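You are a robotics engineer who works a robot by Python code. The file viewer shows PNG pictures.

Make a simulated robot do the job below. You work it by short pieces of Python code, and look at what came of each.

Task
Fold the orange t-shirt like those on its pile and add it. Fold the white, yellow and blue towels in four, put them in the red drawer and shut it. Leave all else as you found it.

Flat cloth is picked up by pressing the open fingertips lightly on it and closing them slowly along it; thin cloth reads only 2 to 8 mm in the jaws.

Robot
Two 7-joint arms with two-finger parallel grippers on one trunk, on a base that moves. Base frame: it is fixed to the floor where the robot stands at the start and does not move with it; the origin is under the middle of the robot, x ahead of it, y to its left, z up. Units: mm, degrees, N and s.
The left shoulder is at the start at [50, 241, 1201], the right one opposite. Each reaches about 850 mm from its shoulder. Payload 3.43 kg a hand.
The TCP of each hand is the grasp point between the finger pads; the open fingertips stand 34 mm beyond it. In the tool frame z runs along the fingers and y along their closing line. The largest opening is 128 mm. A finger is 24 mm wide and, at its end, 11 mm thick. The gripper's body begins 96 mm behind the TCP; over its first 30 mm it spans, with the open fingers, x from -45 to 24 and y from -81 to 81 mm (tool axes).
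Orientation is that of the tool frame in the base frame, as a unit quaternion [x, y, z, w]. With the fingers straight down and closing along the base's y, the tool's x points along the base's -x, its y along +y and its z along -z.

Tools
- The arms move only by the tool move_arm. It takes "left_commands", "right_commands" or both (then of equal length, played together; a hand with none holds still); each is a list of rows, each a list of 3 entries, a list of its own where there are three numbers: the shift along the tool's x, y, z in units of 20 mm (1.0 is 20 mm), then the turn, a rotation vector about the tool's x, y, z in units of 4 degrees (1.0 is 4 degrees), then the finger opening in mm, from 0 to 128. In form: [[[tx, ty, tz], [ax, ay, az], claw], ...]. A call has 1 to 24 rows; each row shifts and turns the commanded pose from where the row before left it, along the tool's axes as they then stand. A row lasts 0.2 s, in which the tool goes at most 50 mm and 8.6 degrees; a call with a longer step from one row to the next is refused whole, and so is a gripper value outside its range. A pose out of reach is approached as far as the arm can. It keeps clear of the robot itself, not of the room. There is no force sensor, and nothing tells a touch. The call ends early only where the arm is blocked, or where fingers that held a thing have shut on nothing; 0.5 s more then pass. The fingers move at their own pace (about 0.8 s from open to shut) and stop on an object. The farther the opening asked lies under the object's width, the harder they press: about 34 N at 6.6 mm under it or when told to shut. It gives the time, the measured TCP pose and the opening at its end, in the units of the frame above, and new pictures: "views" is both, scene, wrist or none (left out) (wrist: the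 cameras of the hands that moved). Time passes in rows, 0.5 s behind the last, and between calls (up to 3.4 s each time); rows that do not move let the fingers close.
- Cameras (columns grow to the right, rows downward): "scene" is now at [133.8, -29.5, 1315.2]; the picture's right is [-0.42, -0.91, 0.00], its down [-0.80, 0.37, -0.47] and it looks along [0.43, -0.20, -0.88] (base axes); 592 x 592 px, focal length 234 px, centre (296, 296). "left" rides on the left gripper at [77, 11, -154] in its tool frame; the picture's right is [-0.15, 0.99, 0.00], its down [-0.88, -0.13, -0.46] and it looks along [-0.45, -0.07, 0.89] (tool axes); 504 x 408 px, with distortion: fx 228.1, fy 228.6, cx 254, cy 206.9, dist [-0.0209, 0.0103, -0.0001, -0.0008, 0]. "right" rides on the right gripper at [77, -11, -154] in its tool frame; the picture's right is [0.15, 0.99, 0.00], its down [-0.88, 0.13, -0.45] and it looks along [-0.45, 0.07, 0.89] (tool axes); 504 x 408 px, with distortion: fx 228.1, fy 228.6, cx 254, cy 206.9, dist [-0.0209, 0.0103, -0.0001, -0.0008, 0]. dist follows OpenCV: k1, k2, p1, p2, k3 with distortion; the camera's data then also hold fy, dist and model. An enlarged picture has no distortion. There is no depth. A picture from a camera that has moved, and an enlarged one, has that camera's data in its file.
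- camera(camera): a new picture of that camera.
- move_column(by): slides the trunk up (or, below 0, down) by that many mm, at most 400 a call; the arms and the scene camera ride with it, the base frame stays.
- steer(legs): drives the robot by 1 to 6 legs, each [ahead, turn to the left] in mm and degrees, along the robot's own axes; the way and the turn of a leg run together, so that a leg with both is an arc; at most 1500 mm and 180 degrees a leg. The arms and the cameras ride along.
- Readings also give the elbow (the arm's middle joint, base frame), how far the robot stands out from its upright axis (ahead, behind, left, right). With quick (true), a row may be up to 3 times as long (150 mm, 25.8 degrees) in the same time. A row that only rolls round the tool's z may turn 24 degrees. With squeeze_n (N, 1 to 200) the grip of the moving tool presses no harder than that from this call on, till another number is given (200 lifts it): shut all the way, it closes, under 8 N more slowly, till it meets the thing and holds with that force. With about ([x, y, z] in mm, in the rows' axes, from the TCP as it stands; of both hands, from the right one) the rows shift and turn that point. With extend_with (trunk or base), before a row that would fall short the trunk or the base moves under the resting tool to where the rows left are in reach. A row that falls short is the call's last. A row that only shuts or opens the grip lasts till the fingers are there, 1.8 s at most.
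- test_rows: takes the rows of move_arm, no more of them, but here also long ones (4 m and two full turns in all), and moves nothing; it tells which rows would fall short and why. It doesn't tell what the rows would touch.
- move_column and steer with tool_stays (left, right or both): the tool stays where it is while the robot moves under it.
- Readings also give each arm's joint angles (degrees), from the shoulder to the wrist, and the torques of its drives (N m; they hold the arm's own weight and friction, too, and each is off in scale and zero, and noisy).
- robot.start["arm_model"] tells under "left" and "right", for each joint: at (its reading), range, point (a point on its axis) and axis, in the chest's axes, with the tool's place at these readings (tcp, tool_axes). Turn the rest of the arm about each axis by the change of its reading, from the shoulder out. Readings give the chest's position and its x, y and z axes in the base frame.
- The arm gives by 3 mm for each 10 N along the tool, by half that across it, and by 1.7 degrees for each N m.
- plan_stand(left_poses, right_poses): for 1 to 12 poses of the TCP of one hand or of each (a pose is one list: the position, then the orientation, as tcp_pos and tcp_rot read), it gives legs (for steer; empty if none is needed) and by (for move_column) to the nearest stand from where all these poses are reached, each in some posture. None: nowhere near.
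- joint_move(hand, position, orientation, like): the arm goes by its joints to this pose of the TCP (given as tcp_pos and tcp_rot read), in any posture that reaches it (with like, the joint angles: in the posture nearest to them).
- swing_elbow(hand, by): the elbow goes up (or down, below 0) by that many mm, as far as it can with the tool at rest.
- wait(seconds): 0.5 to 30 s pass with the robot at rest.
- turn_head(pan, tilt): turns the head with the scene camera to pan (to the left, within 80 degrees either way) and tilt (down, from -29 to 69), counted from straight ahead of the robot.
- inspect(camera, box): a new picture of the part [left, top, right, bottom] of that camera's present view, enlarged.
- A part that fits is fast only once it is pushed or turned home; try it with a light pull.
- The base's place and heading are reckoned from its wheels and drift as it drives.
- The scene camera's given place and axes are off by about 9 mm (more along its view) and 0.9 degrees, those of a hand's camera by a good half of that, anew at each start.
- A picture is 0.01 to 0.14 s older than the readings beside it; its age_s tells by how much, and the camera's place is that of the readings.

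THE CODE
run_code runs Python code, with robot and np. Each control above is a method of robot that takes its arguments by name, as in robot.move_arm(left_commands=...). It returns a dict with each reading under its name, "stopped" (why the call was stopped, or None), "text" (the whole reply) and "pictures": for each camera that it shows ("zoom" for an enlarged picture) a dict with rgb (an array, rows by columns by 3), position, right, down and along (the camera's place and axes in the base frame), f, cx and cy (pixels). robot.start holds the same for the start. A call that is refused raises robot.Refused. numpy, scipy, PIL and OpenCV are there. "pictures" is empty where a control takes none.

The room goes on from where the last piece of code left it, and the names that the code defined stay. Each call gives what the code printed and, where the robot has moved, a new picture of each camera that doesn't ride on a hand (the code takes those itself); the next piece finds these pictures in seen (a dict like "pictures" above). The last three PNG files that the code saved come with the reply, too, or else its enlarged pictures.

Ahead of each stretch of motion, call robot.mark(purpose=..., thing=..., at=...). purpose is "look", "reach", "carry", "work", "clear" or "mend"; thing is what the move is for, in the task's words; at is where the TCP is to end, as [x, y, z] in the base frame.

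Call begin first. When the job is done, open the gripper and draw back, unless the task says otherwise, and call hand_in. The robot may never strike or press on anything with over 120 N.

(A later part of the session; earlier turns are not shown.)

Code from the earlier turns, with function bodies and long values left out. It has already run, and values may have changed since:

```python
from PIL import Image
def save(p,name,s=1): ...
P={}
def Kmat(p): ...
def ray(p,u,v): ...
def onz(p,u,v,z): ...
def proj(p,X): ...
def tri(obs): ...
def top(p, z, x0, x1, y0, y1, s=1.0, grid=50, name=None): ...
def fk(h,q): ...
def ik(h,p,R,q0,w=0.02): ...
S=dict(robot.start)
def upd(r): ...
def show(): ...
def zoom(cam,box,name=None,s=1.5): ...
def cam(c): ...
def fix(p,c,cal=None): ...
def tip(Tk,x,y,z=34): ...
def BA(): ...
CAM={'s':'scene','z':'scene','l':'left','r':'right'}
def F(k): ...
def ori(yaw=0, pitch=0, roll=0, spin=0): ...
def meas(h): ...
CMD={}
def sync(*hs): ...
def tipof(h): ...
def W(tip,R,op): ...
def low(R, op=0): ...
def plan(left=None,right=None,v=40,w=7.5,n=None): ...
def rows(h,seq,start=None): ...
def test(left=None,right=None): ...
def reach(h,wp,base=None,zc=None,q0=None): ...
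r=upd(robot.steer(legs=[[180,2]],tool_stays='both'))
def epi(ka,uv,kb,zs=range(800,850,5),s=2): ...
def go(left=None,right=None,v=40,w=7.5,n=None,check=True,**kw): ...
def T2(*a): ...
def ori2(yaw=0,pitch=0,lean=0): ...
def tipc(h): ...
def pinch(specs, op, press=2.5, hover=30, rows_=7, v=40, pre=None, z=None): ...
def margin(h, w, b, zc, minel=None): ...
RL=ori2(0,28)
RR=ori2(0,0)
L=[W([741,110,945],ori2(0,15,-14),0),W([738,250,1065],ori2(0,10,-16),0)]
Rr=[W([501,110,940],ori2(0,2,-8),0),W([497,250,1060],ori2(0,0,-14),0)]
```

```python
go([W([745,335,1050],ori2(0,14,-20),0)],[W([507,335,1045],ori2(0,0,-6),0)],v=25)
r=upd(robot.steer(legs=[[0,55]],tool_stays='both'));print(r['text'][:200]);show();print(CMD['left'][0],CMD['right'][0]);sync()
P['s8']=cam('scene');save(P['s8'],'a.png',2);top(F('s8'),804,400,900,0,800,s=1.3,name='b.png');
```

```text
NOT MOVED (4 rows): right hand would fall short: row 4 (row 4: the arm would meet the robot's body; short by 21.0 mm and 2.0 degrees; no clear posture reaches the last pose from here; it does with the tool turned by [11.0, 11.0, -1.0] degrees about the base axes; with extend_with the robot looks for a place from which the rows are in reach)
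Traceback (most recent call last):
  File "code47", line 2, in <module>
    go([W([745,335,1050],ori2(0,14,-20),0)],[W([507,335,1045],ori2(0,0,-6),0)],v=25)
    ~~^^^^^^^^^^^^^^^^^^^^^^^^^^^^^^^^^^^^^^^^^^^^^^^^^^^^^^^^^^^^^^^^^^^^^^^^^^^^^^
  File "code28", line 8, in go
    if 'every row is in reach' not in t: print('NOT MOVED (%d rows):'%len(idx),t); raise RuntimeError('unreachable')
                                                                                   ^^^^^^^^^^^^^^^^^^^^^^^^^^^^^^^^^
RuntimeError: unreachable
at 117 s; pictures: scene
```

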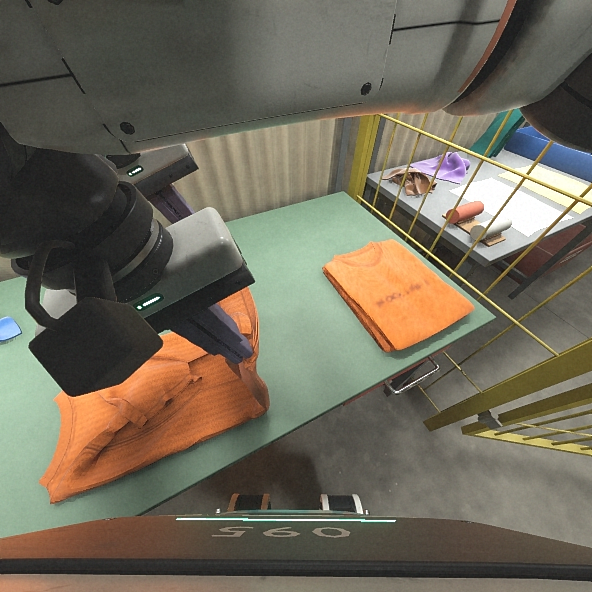

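```python
r=upd(robot.steer(legs=[[0,30]],tool_stays='both'));print(r['text'][:120]);sync()
go([W([750,420,985],ori2(0,10,-22),0)],[W([513,420,982],ori2(0,-3,-14),0)],v=25)
r=upd(robot.steer(legs=[[0,25]],tool_stays='both'));print(r['text'][:120]);show();print(CMD['left'][0],CMD['right'][0]);sync()
P['s8']=cam('scene');save(P['s8'],'a.png',2);top(F('s8'),804,400,900,0,800,s=1.3,name='b.png');
```

```text
time_s: 121.7
left_tcp_pos: [732.4, 258.2, 1096.5]
left_tcp_rot: [-0.012, 0.986, -0.139, 0.085]
left_opening: 2.2
left_j
left tip [749.4 419.9 985.2] err [-0.7 -0.2  0.3] ang 0.4 open 2.2 elb [495.0, 712.0, 1132.0] q [72.2, 27.9, -59.1, 87.1, 79.0, -87.8, 49.8]
right tip [512.5 419.6 981.8] err [-0.6 -0.3 -0.2] ang 0.2 open 2.2 elb [555.0, 189.0, 1283.0] q [105.0, -12.4, -97.2, 84.2, 110.9, -94.9, 99.4]
time_s: 128.3
left_tcp_pos: [743.4, 433.8, 1016.1]
left_tcp_rot: [-0.018, 0.978, -0.19, 0.085]
left_opening: 2.2
left_jo
t 128.3 base [206.9, 317.2, 29.7] chest [204.6, 315.5, 1207.8] out [580.0, 280.0, 300.0, 360.0]
left [743.4, 433.8, 1016.1] [-0.018, 0.978, -0.19, 0.085] 2.2 q [81.5, -12.1, -65.0, 46.8, 80.5, -84.5, 27.4] elb [427.0, 626.0, 1172.0]
right [515.0, 428.6, 1015.4] [0.0, 0.992, -0.122, -0.025] 2.2 q [106.8, 16.1, -100.4, 108.2, 113.1, -90.8, 118.5] elb [654.0, 218.0, 1292.0]
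[ 744.1  432.5 1016. ] [ 514.8  428.2 1014.9]
at 128 s; pictures: scene, a.png, b.png
```

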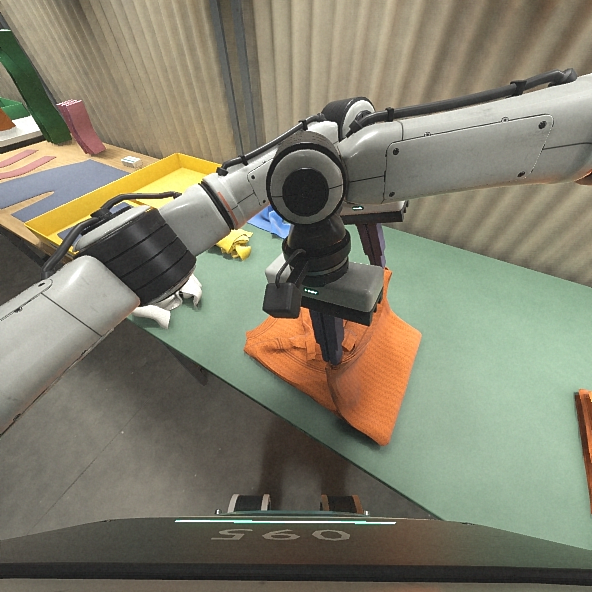

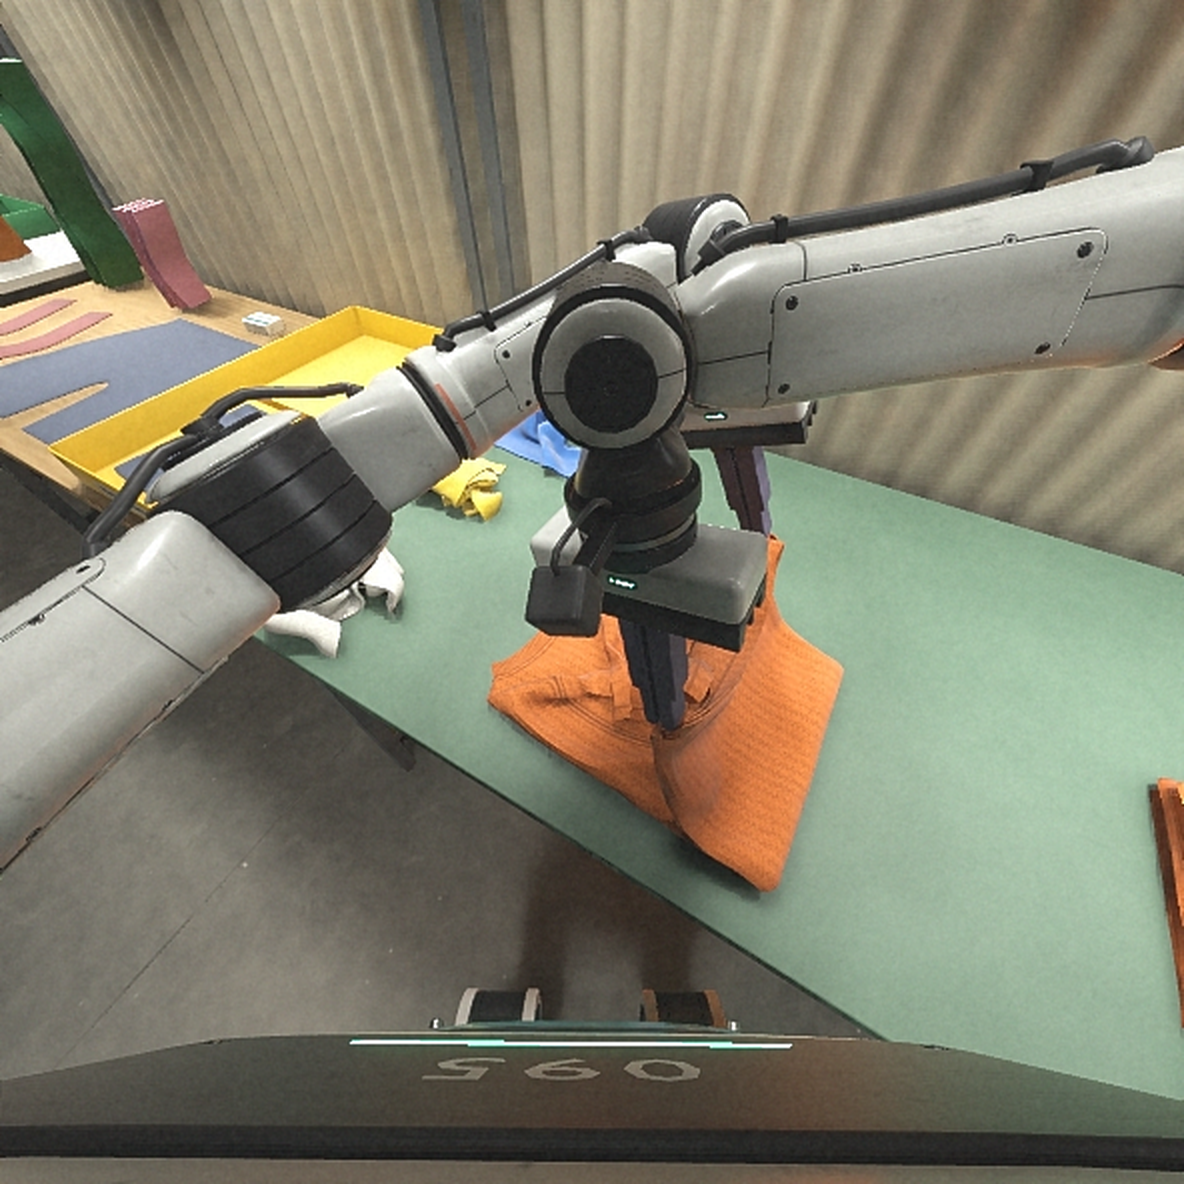

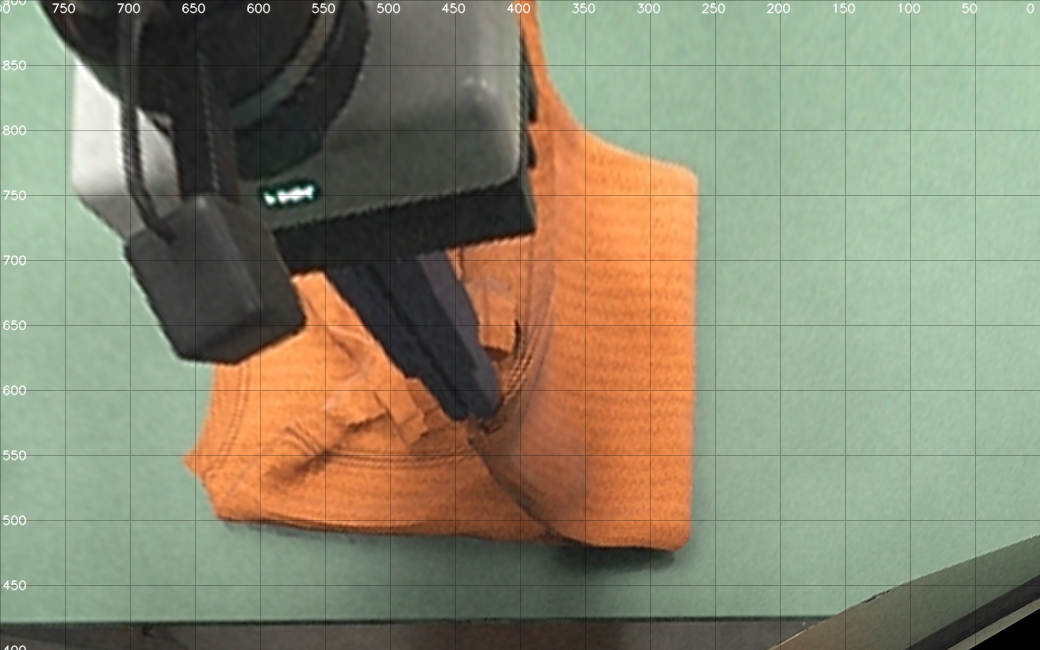

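```python
for lr in(-22,-16,-10):
    L=[W([757,505,920],ori2(0,12,-28),0),W([762,570,850],ori2(0,14,-35),0)];Rr=[W([514,508,918],ori2(0,-3,(lr-14)/2),0),W([517,578,848],ori2(0,-3,lr),0)]
    if 'every row' in test(L,Rr): break
go(L,Rr,v=20)
P['s9']=zoom('scene',[200,230,440,470],'a.png',2);top(F('s9'),812,400,900,200,800,s=1.6,name='b.png');
Image.fromarray(np.hstack([cam('left')['rgb'],cam('right')['rgb']])).resize((1512,612),Image.LANCZOS).save('c.png')
```

```text
left hand would fall short: row 2 (row 2: the arm would meet the other arm; short by 14.0 mm and 1.0 degrees; another posture of the arm reaches the last pose; with extend_with the robot looks for a place from which the rows are in reach)
right hand would fall short: row 2 (row 2: the arm would meet the other arm; short by 82.0 mm and 4.0 degrees; no clear posture reaches the last pose from here; it does with the base 200.0 mm ahead and 0.0 to the left; it does with the tool turned by [11.0, 10.0, -4.0] degrees about the base axes; with extend_with the robot looks for a place from which the rows are in reach)
left hand would fall short: row 2 (row 2: the arm would meet the other arm; short by 3.0 mm and 0.0 degrees; another posture of the arm reaches the last pose; with extend_with the robot looks for a place from which the rows are in reach)
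right hand would fall short: row 2 (row 2: the arm would meet the other arm; short by 41.0 mm and 0.0 degrees; another posture of the arm reaches the last pose; with extend_with the robot looks for a place from which the rows are in reach)
every row is in reach
STOPPED stopped in row 11 (left hand): the arm was blocked (arm near the other arm); the commanded pose is now the measured one
left tip [760.3 555.3 865. ] err [ -1.6 -15.6  15.7] ang 1.9 open 2.2 elb [399.0, 667.0, 1113.0] q [69.5, -3.0, -56.9, 28.7, 85.1, -75.5, -4.5]
right tip [516.3 561.1 863.6] err [ -0.6 -16.4  15.5] ang 0.9 open 2.2 elb [605.0, 332.0, 1209.0] q [90.8, -6.9, -106.9, 73.0, 102.3, -83.4, 108.0]
!! ended short:  travel left (down, up): [-382.0, 19.0]
robot x, y, heading: [206.9, 317.2, 29.7]
stands out: [660.0, 280.0, 300.0, 300.0]
chest position: [204.6, 315.7, 1210.7]
chest axes: [[0.8676, 0.4972, -0.0002], [-0.4972, 0.8676, -0.0002], [0.0001, 0.0002, 1.0]]
head pan, tilt: [-0.1, 52.1]
stopped in row 11 (left hand): the arm was blocked (arm near the other arm); the commanded pose is now the measured one
Traceback (most recent call last):
  File "code49", line 5, in <module>
    go(L,Rr,v=20)
    ~~^^^^^^^^^^^
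  File "code28", line 9, in go
    return _go(left,right,v,w,n,**kw)
  File "code14", line 54, in go
    print('!! ended short:',r['text'].split('time_s')[0], r['text'][-400:]); sync(*seq.keys()); raise RuntimeError('short')
                                                                                                ^^^^^^^^^^^^^^^^^^^^^^^^^^^
RuntimeError: short
at 131 s; pictures: scene
```

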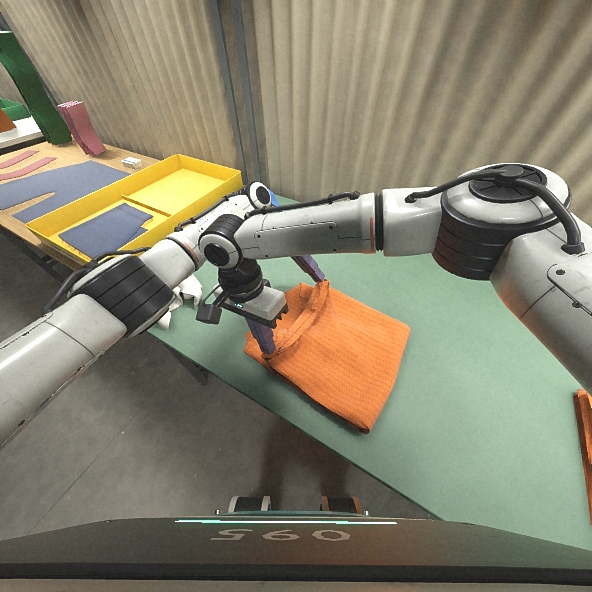

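```python
show()
P['s9']=zoom('scene',[220,240,430,450],'a.png',2);top(F('s9'),812,400,900,200,800,s=1.6,name='b.png');
Image.fromarray(np.hstack([cam('left')['rgb'],cam('right')['rgb']])).resize((1512,612),Image.LANCZOS).save('c.png')
def joints(h):
    b=S['chest position'];Rb=np.array(S['chest axes']).T
    p,R,pts=fk(h,S[h+'_joint angles']);return [Rb@x+b for x in(pts[1],pts[3],pts[5])]
print(joints('left'),joints('right'))
```

```text
t 130.9 base [206.9, 317.2, 29.7] chest [204.6, 315.7, 1210.7] out [660.0, 280.0, 300.0, 300.0]
left [752.2, 573.3, 892.7] [-0.033, 0.952, -0.283, 0.115] 2.2 q [69.5, -3.0, -56.9, 28.7, 85.1, -75.5, -4.5] elb [399.0, 667.0, 1113.0]
right [518.2, 567.5, 896.9] [0.004, 0.995, -0.095, -0.027] 2.2 q [90.8, -6.9, -106.9, 73.0, 102.3, -83.4, 108.0] elb [605.0, 332.0, 1209.0]
[array([ 128.1,  549.8, 1210.6]), array([ 398.6,  666.9, 1112.8]), array([ 696.2,  699. , 1083.9])] [array([ 367.9,  131.4, 1210.7]), array([ 605. ,  332.1, 1209.1]), array([ 530.8,  612. , 1128.3])]
at 133 s; pictures: a.png, b.png, c.png
```

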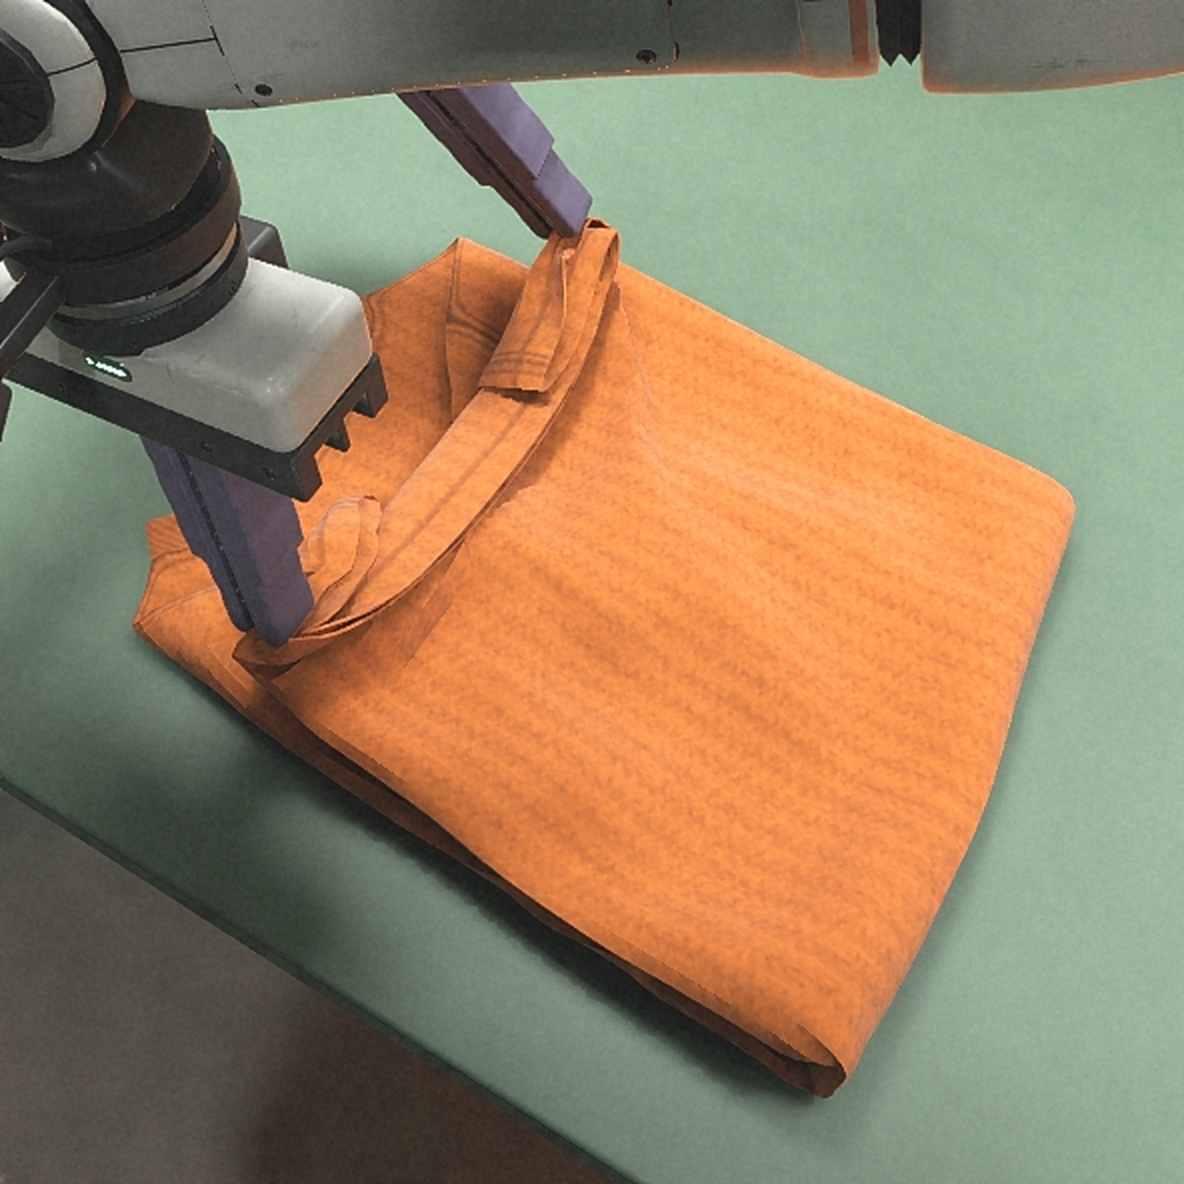

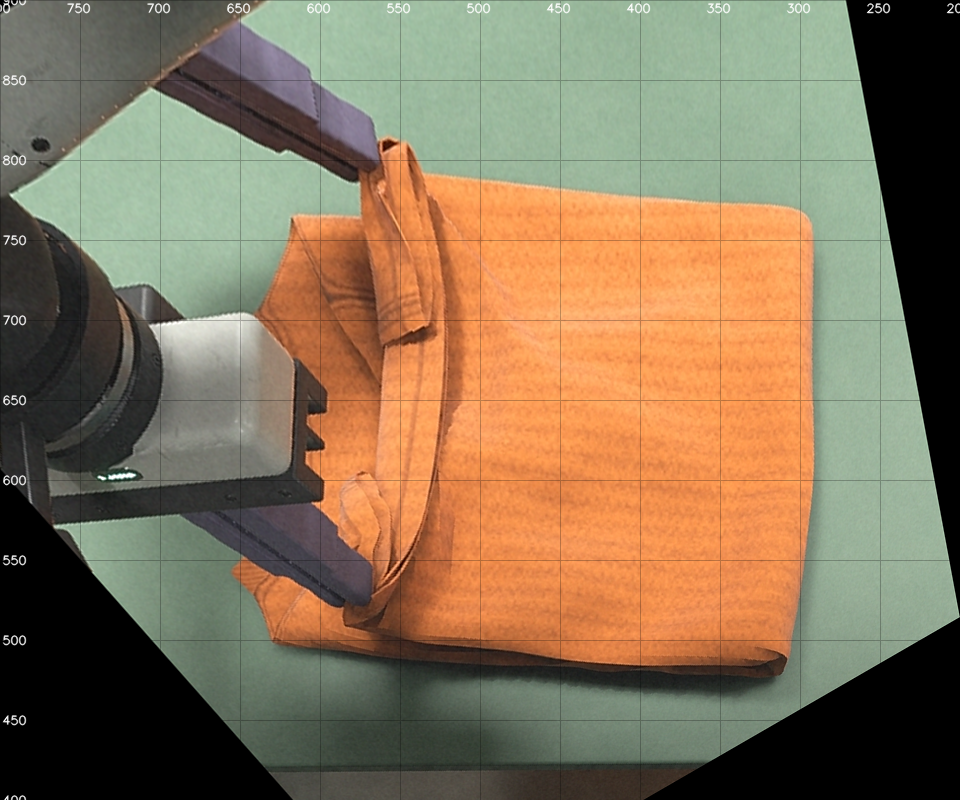

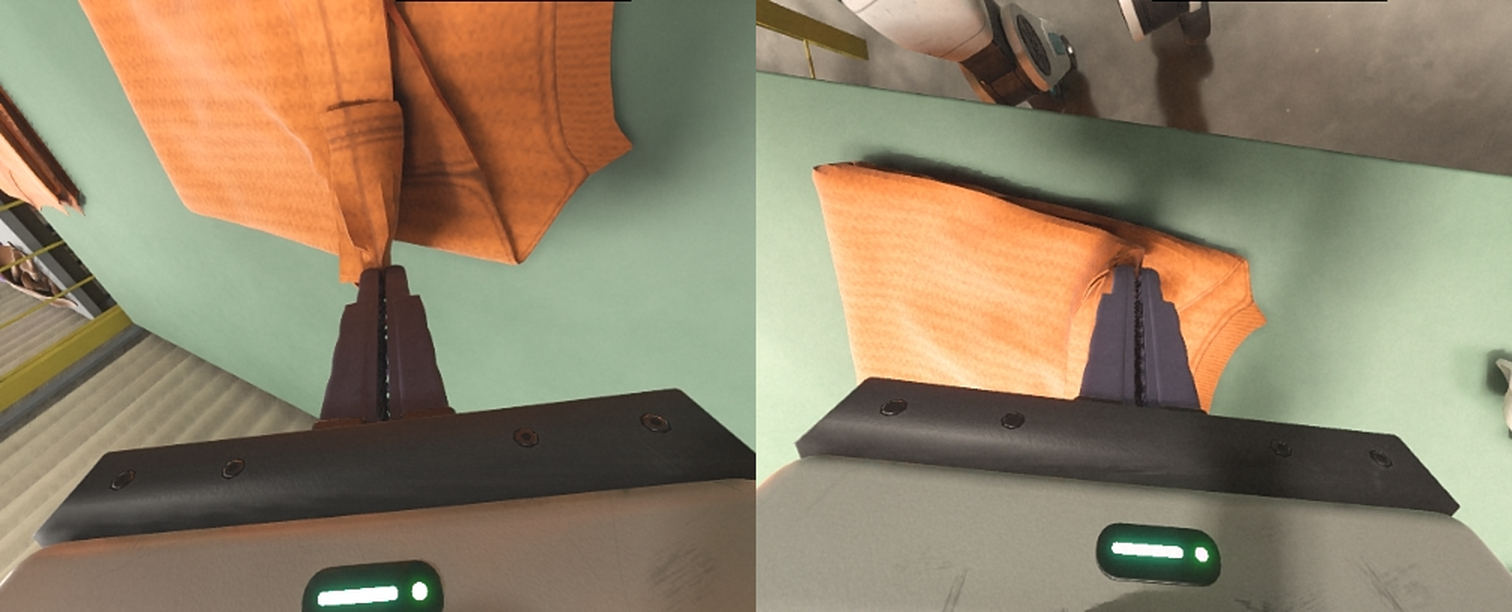

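```python
RL=ori2(0,32,-45);RR=ori2(0,0,-3)
L=[W([759,565,855],ori2(0,27,-41),0),W([757,583,829],RL,0)];Rr=[W([517,570,853],ori2(0,-1,-5),0),W([516,590,826],RR,0)]
L2=[W([757,583,829],RL,14),W([757,628,828],ori2(0,34,-42),16),W([750,650,885],ori2(0,32,-35),24)]
R2=[W([516,590,826],RR,14),W([516,636,824],ori2(0,0,3),16),W([516,645,880],ori2(0,0,8),24)]
test(L+L2,Rr+R2)
go(L,Rr,v=15)
P['s9']=zoom('scene',[220,240,430,450],'a.png',2)
```

```text
every row is in reach
left tip [757.4 582.9 829.1] err [0.4 0.  0. ] ang 0.4 open 2.2 elb [318.0, 711.0, 1026.0] q [50.5, 11.2, -47.5, 50.3, 89.5, -58.5, -7.0]
right tip [516.2 589.7 826.2] err [ 0.1 -0.2  0.1] ang 0.3 open 2.2 elb [603.0, 334.0, 1192.0] q [87.6, -7.4, -109.2, 74.6, 94.0, -74.2, 111.5]
at 134 s; pictures: scene, a.png
```

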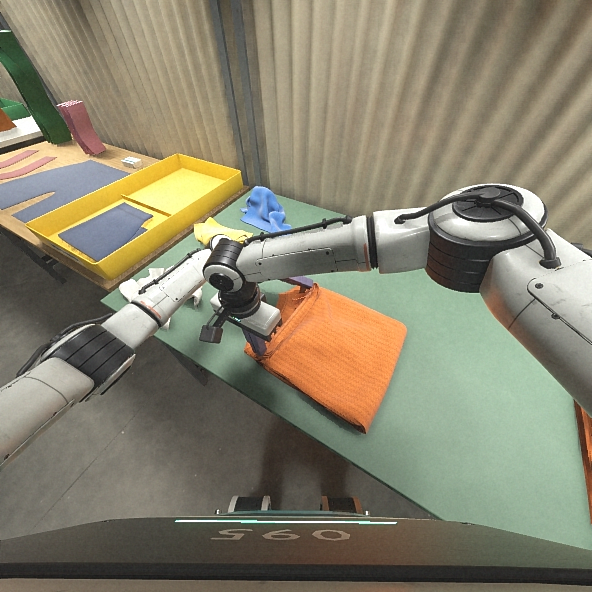

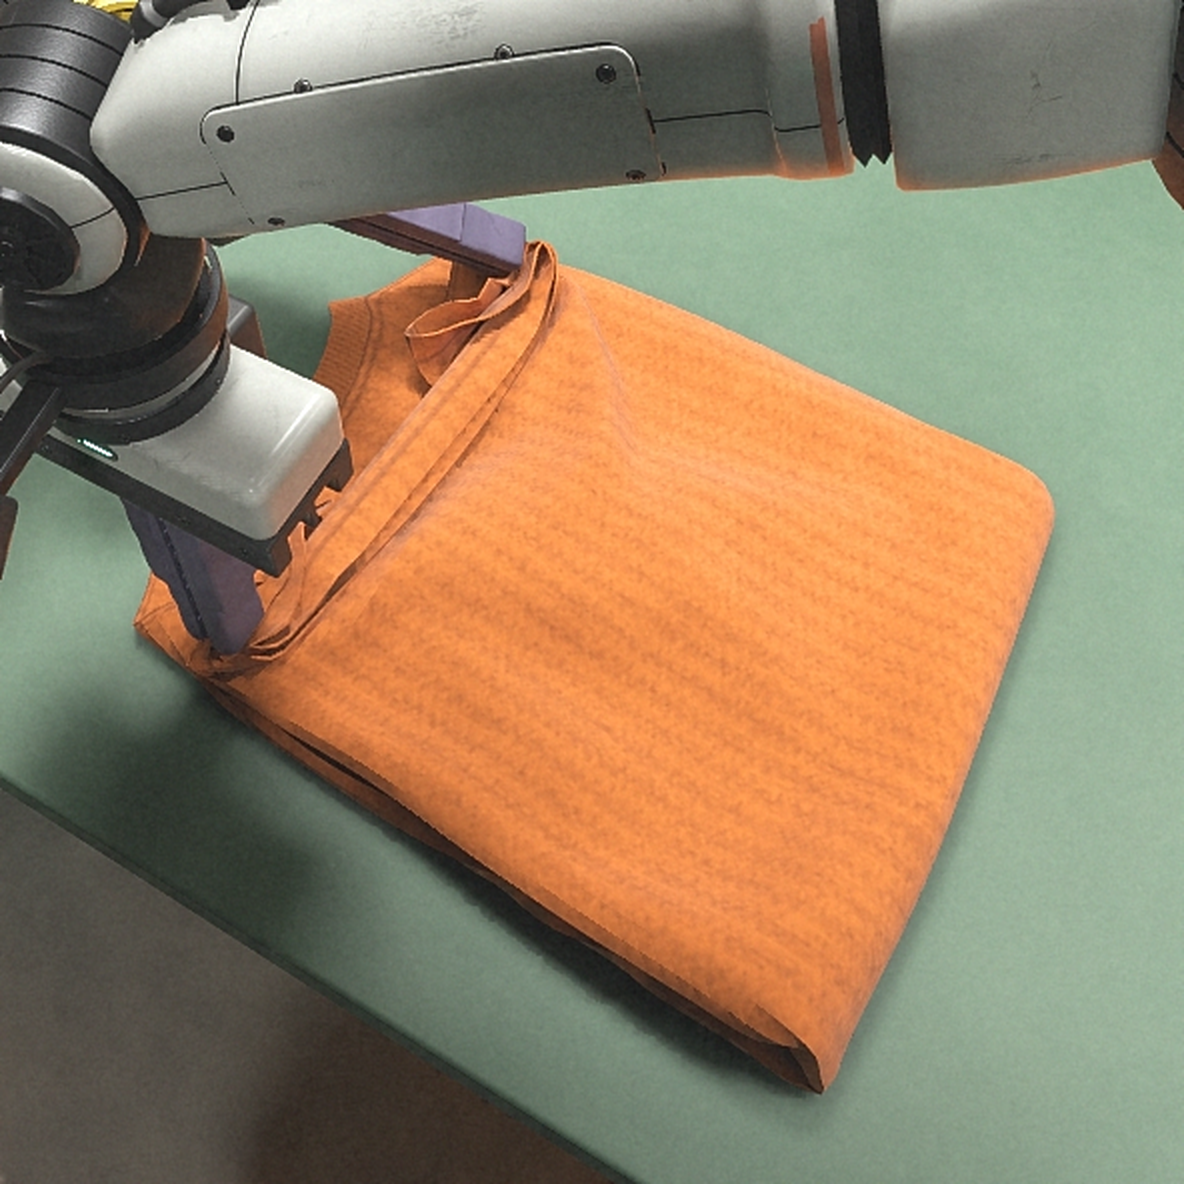

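```python
robot.mark(purpose='clear',thing='orange t-shirt',at=[735,620,905])
L2=[W([757,583,829],RL,14),W([757,603,834],ori2(0,33,-42),16),W([748,600,885],ori2(0,30,-30),24)]
R2=[W([516,590,826],RR,14),W([516,606,830],ori2(0,0,0),16),W([520,590,882],ori2(0,0,5),24)]
go(L2,R2,n=[2,1,1],v=[20,12,30])
P['s10']=zoom('scene',[220,240,430,450],'a.png',2)
P['l10']=zoom('left',[120,0,440,259],'b.png',2);P['r10']=zoom('right',[120,100,400,327],'c.png',2)
```

```text
left tip [747.9 600.5 884.9] err [-0.2  0.4 -0.1] ang 0.5 open 24.1 elb [315.0, 748.0, 1062.0] q [58.2, 17.9, -56.6, 68.4, 76.5, -62.3, 13.6]
right tip [519.8 590.1 882.4] err [-0.3 -0.   0.4] ang 0.3 open 23.8 elb [629.0, 298.0, 1232.0] q [94.9, 0.8, -106.1, 88.7, 92.9, -69.7, 117.1]
at 137 s; pictures: scene, a.png, b.png, c.png
```

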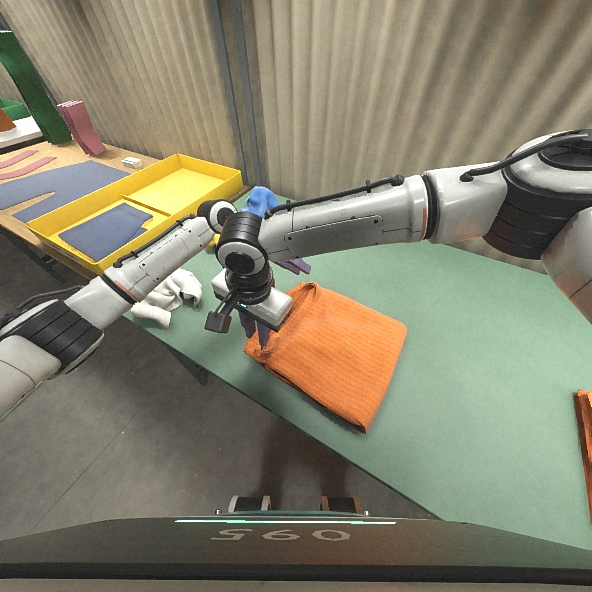

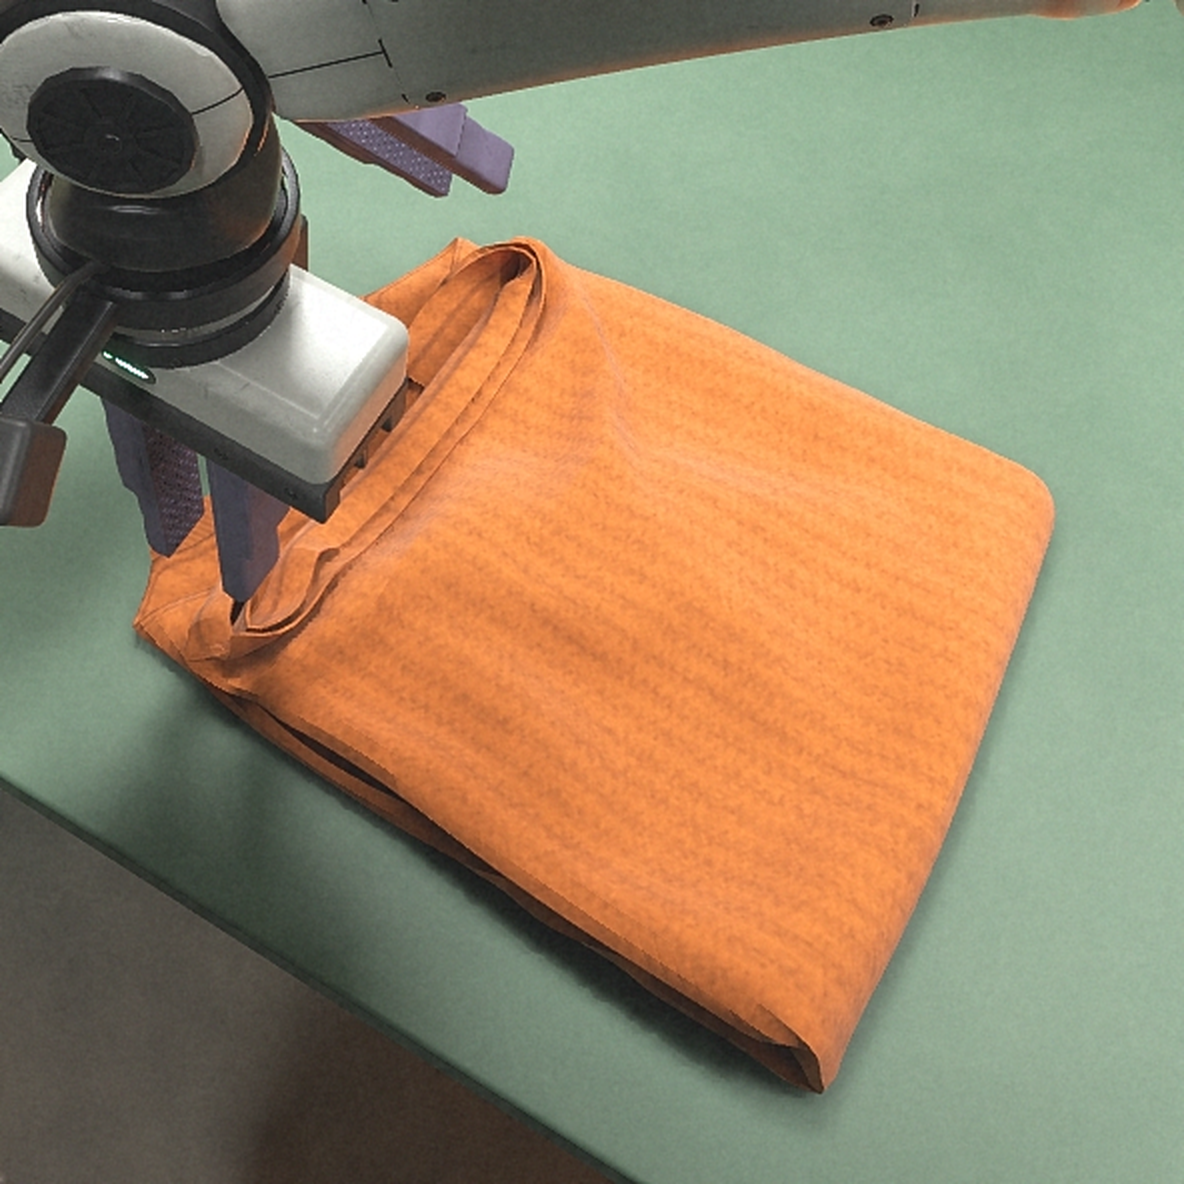

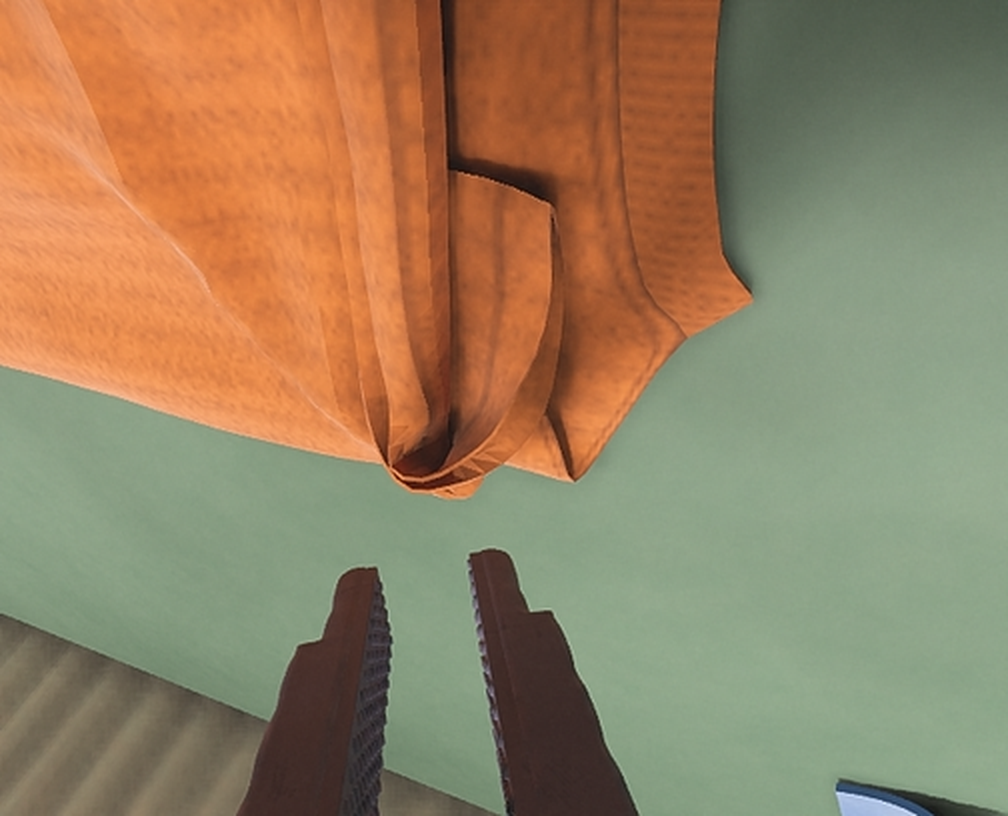

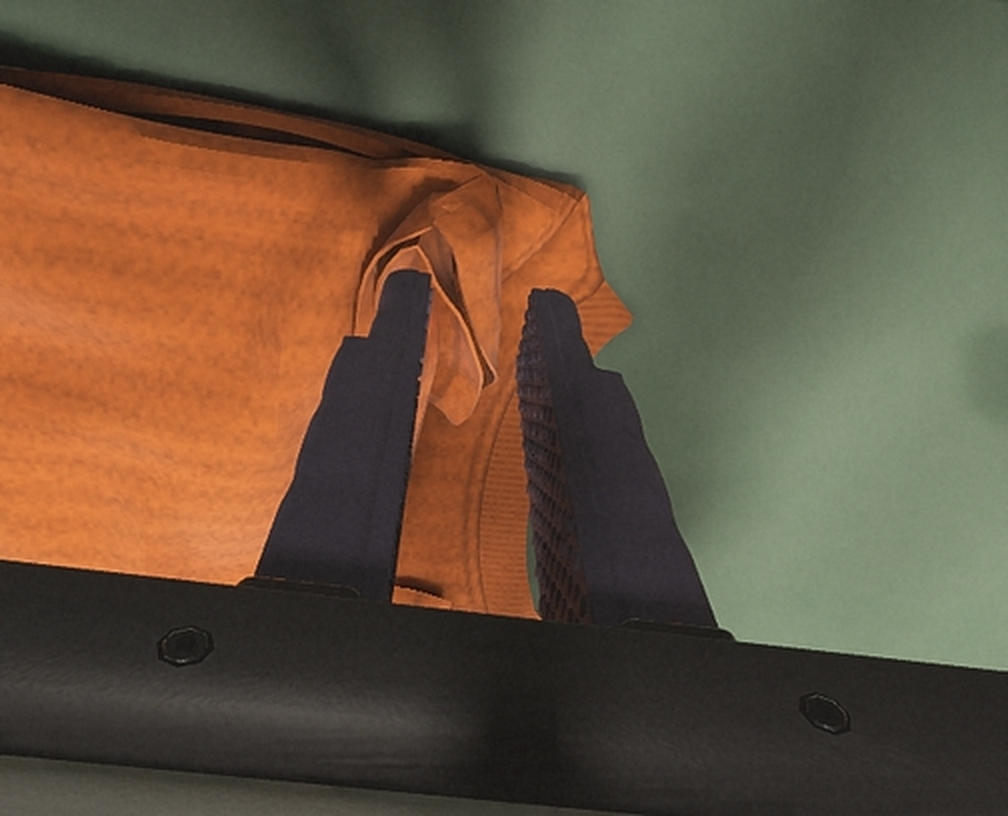

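```python
CAM['s']='scene'
print(T2(('s10',522,238),('l10',440,492)), T2(('s10',237,632),('r10',433,228)), T2(('s10',457,238),('l10',575,482)), T2(('s10',133,627),('r10',585,190)))
print(epi('s10',(420,440),'l10',range(820,865,8)))
top(F('s10'),830,400,900,200,800,s=1.6,name='b.png');
```

```text
(array([761.6, 579.4, 834.4]), [0.5, 0.5]) (array([510.2, 579.8, 836.8]), [0.5, 0.5]) (array([765. , 618.9, 811. ]), [0.6, 0.6]) (array([498.3, 628.7, 813. ]), [0.2, 0.2])
[(820, [638.0, 568.0], [360.0, 4.0]), (828, [633.0, 565.0], [325.0, -10.0]), (836, [629.0, 562.0], [287.0, -25.0]), (844, [625.0, 560.0], [245.0, -42.0]), (852, [620.0, 557.0], [198.0, -60.0]), (860, [616.0, 554.0], [146.0, -81.0])]
at 137 s; pictures: b.png
```

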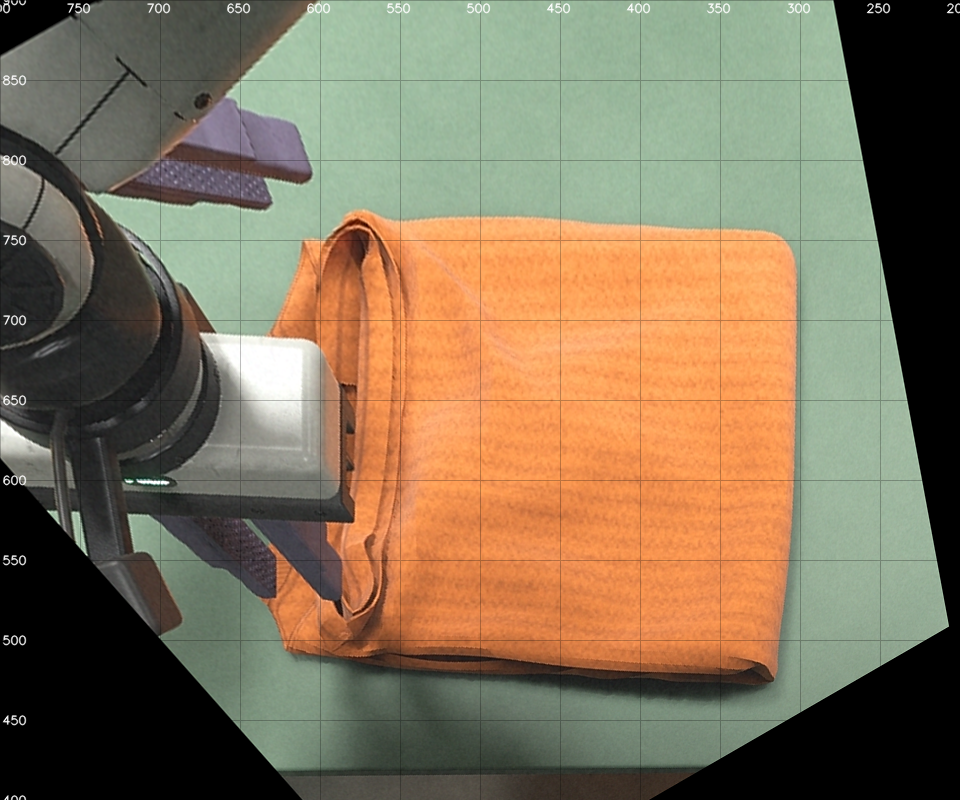

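```python
robot.mark(purpose='work',thing='orange t-shirt: smooth the hem',at=[630,605,850])
Rs=ori2(90,25);d=low(Rs,0)
go([W([740,680,930],ori2(0,30,-20),40),W([730,720,950],ori2(0,25,-15),40)],[W([575,550,885],ori2(45,14),90),W([632,522,865],Rs,128)],v=35,w=8.3)
go(None,[W([632,530,826+d],Rs,128),W([632,580,823+d],Rs,128),W([632,618,814+d],ori2(90,5),128),W([632,625,870],ori2(90,5),100)],v=[18,10,10,30])
P['s10']=zoom('scene',[220,240,430,450],'a.png',2)
P['r10']=zoom('right',[60,0,460,324],'c.png',2);P['l10']=zoom('left',[0,0,400,324],'b.png',2)
```

```text
left tip [729.5 720.3 950. ] err [-0.6  0.5 -0.2] ang 0.5 open 40.0 elb [320.0, 779.0, 1127.0] q [70.9, 22.6, -57.1, 63.0, 75.5, -76.9, 5.6]
right tip [632.6 522.3 865.6] err [0.6 0.3 0.6] ang 0.1 open 128.2 elb [677.0, 139.0, 1237.0] q [97.3, 31.5, -118.1, 106.7, 80.5, -41.0, 18.9]
right tip [632.5 624.4 870.4] err [ 0.5 -0.6  0.4] ang 0.2 open 100.1 elb [621.0, 311.0, 1220.0] q [93.9, -2.1, -110.8, 62.4, 103.4, -68.4, 1.5]
at 143 s; pictures: scene, a.png, c.png, b.png
```

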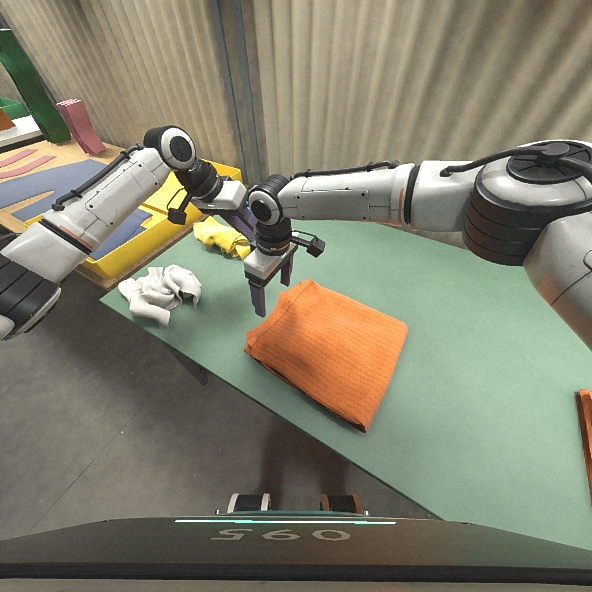

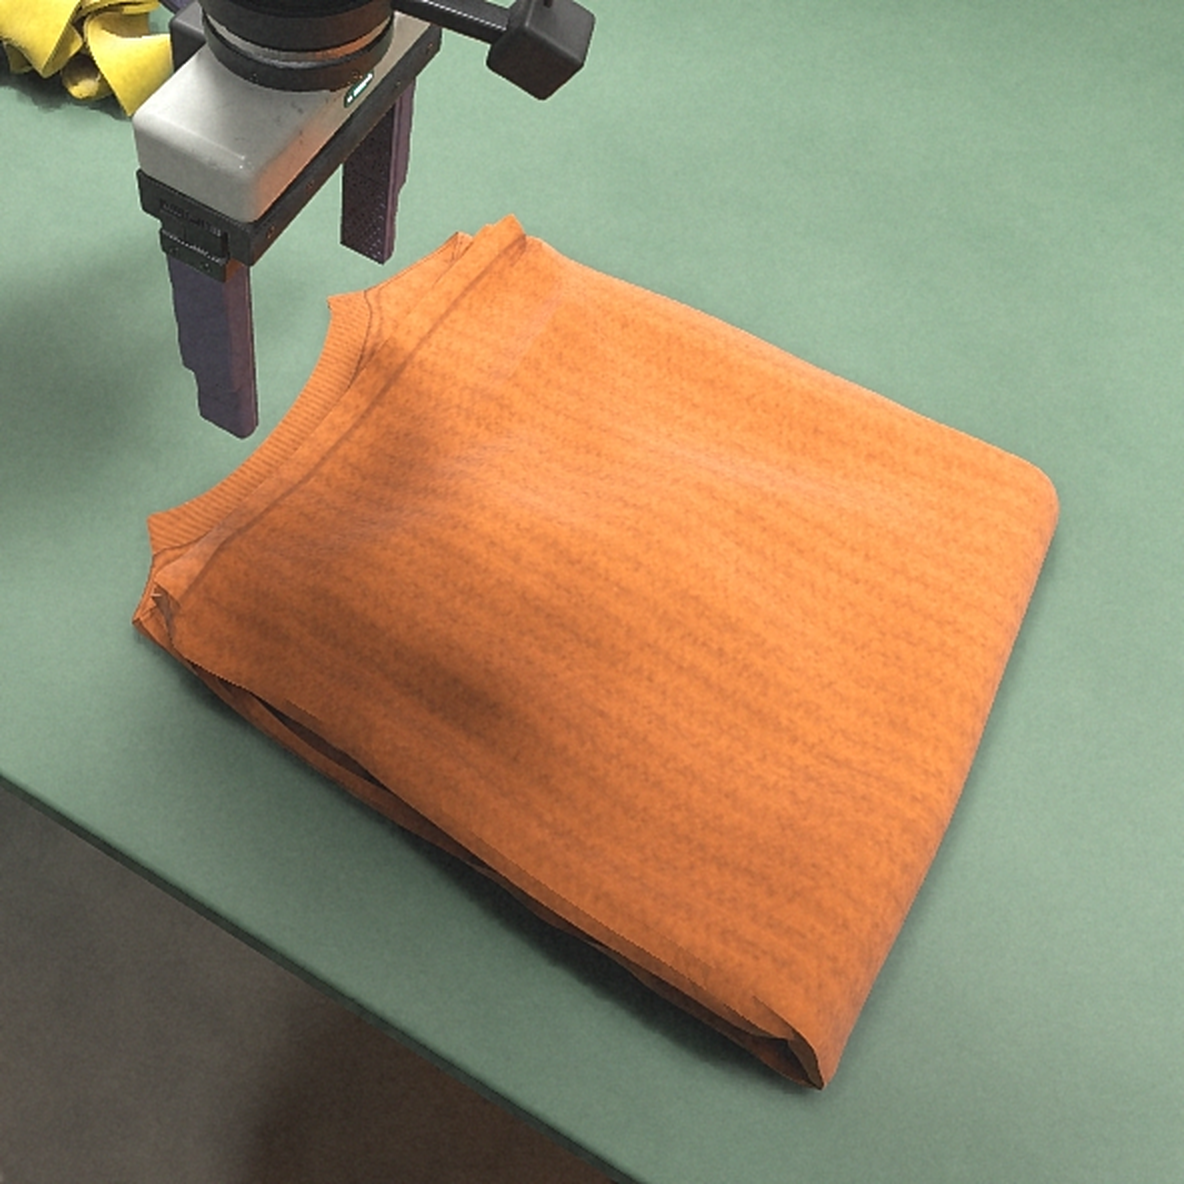

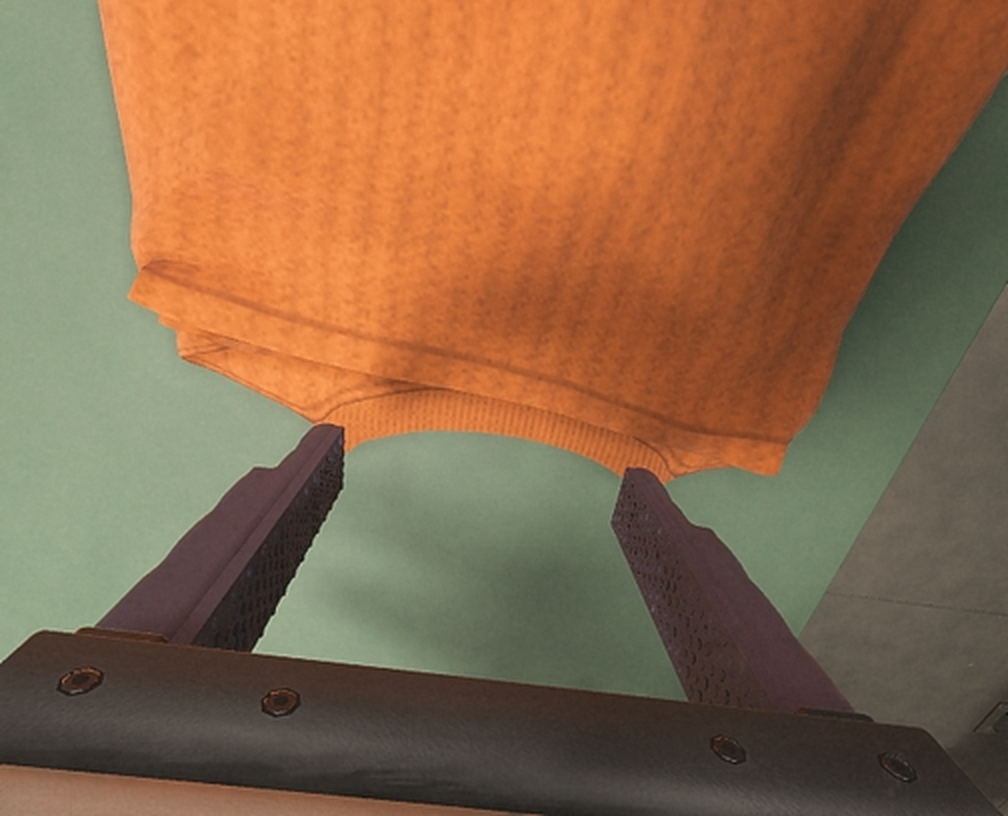

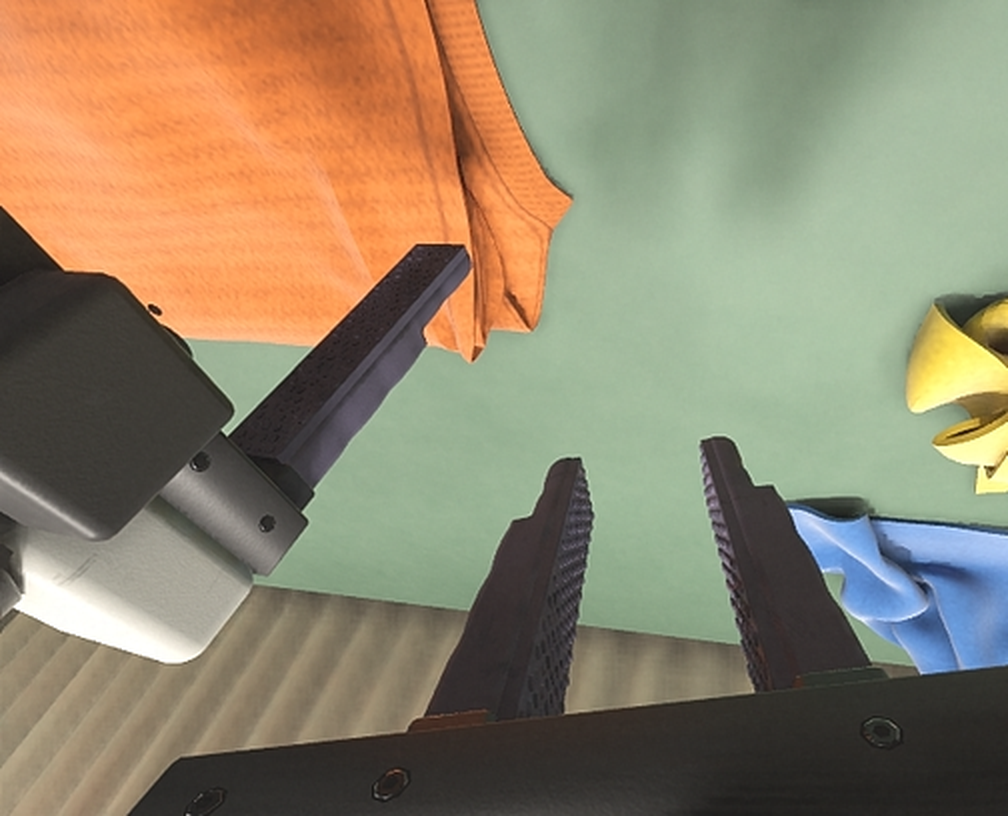

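```python
for k,pts in(('s7',[(848,843),(862,860)]),('s4',[(908,897),(912,920)]),('s1',[(823,1016),(823,1046)])):
    print(k,[onz(F(k),u/2,v/2,0) for u,v in pts])
def plane(k,a,b):
    o,d1=ray(F(k),a[0]/2,a[1]/2);_,d2=ray(F(k),b[0]/2,b[1]/2);n=np.cross(d1,d2);return n/np.linalg.norm(n),o
def inter(p1,p2,x):
    A=np.array([p1[0],p2[0],[1,0,0]]);return np.linalg.solve(A,[p1[0]@p1[1],p2[0]@p2[1],x])
pa=plane('s4',(920,398),(1184,655));pb=plane('s1',(997,475),(1075,715));pc=plane('s7',(718,394),(1115,708))
print('bar',[inter(pa,pb,x) for x in(400,900)],[inter(pc,pb,x) for x in(400,900)])
print('pile collar R',T2(('s7',745,482),('s1',918,548)),'collar L',T2(('s7',672,510),('s1',813,531)))
print('pile near L',T2(('s7',795,700),('s1',766,708)))
top(F('s7'),833,400,900,-450,50,s=1.8,name='a.png');top(F('s10'),815,400,900,200,800,s=1.6,name='b.png');
```

```text
s7 [array([ 297.9, -445.9,   -0. ]), array([ 254.2, -449.7,    0. ])]
s4 [array([ 296.5, -440.5,    0. ]), array([ 251.8, -429.8,    0. ])]
s1 [array([ 293. , -434.3,    0. ]), array([ 245.3, -436.5,    0. ])]
bar [array([ 400. , -378.5,  860.4]), array([ 900. , -424. ,  804.9])] [array([ 400. , -428.4,  802.6]), array([ 900. , -436.5,  790.5])]
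pile collar R (array([ 816.8, -257.2,  831.2]), [1.8, 1.8]) collar L (array([ 804.1, -106.1,  833. ]), [4.7, 4.7])
pile near L (array([469.3, -73.4, 824.9]), [1.2, 1.2])
at 143 s; pictures: a.png, b.png
```

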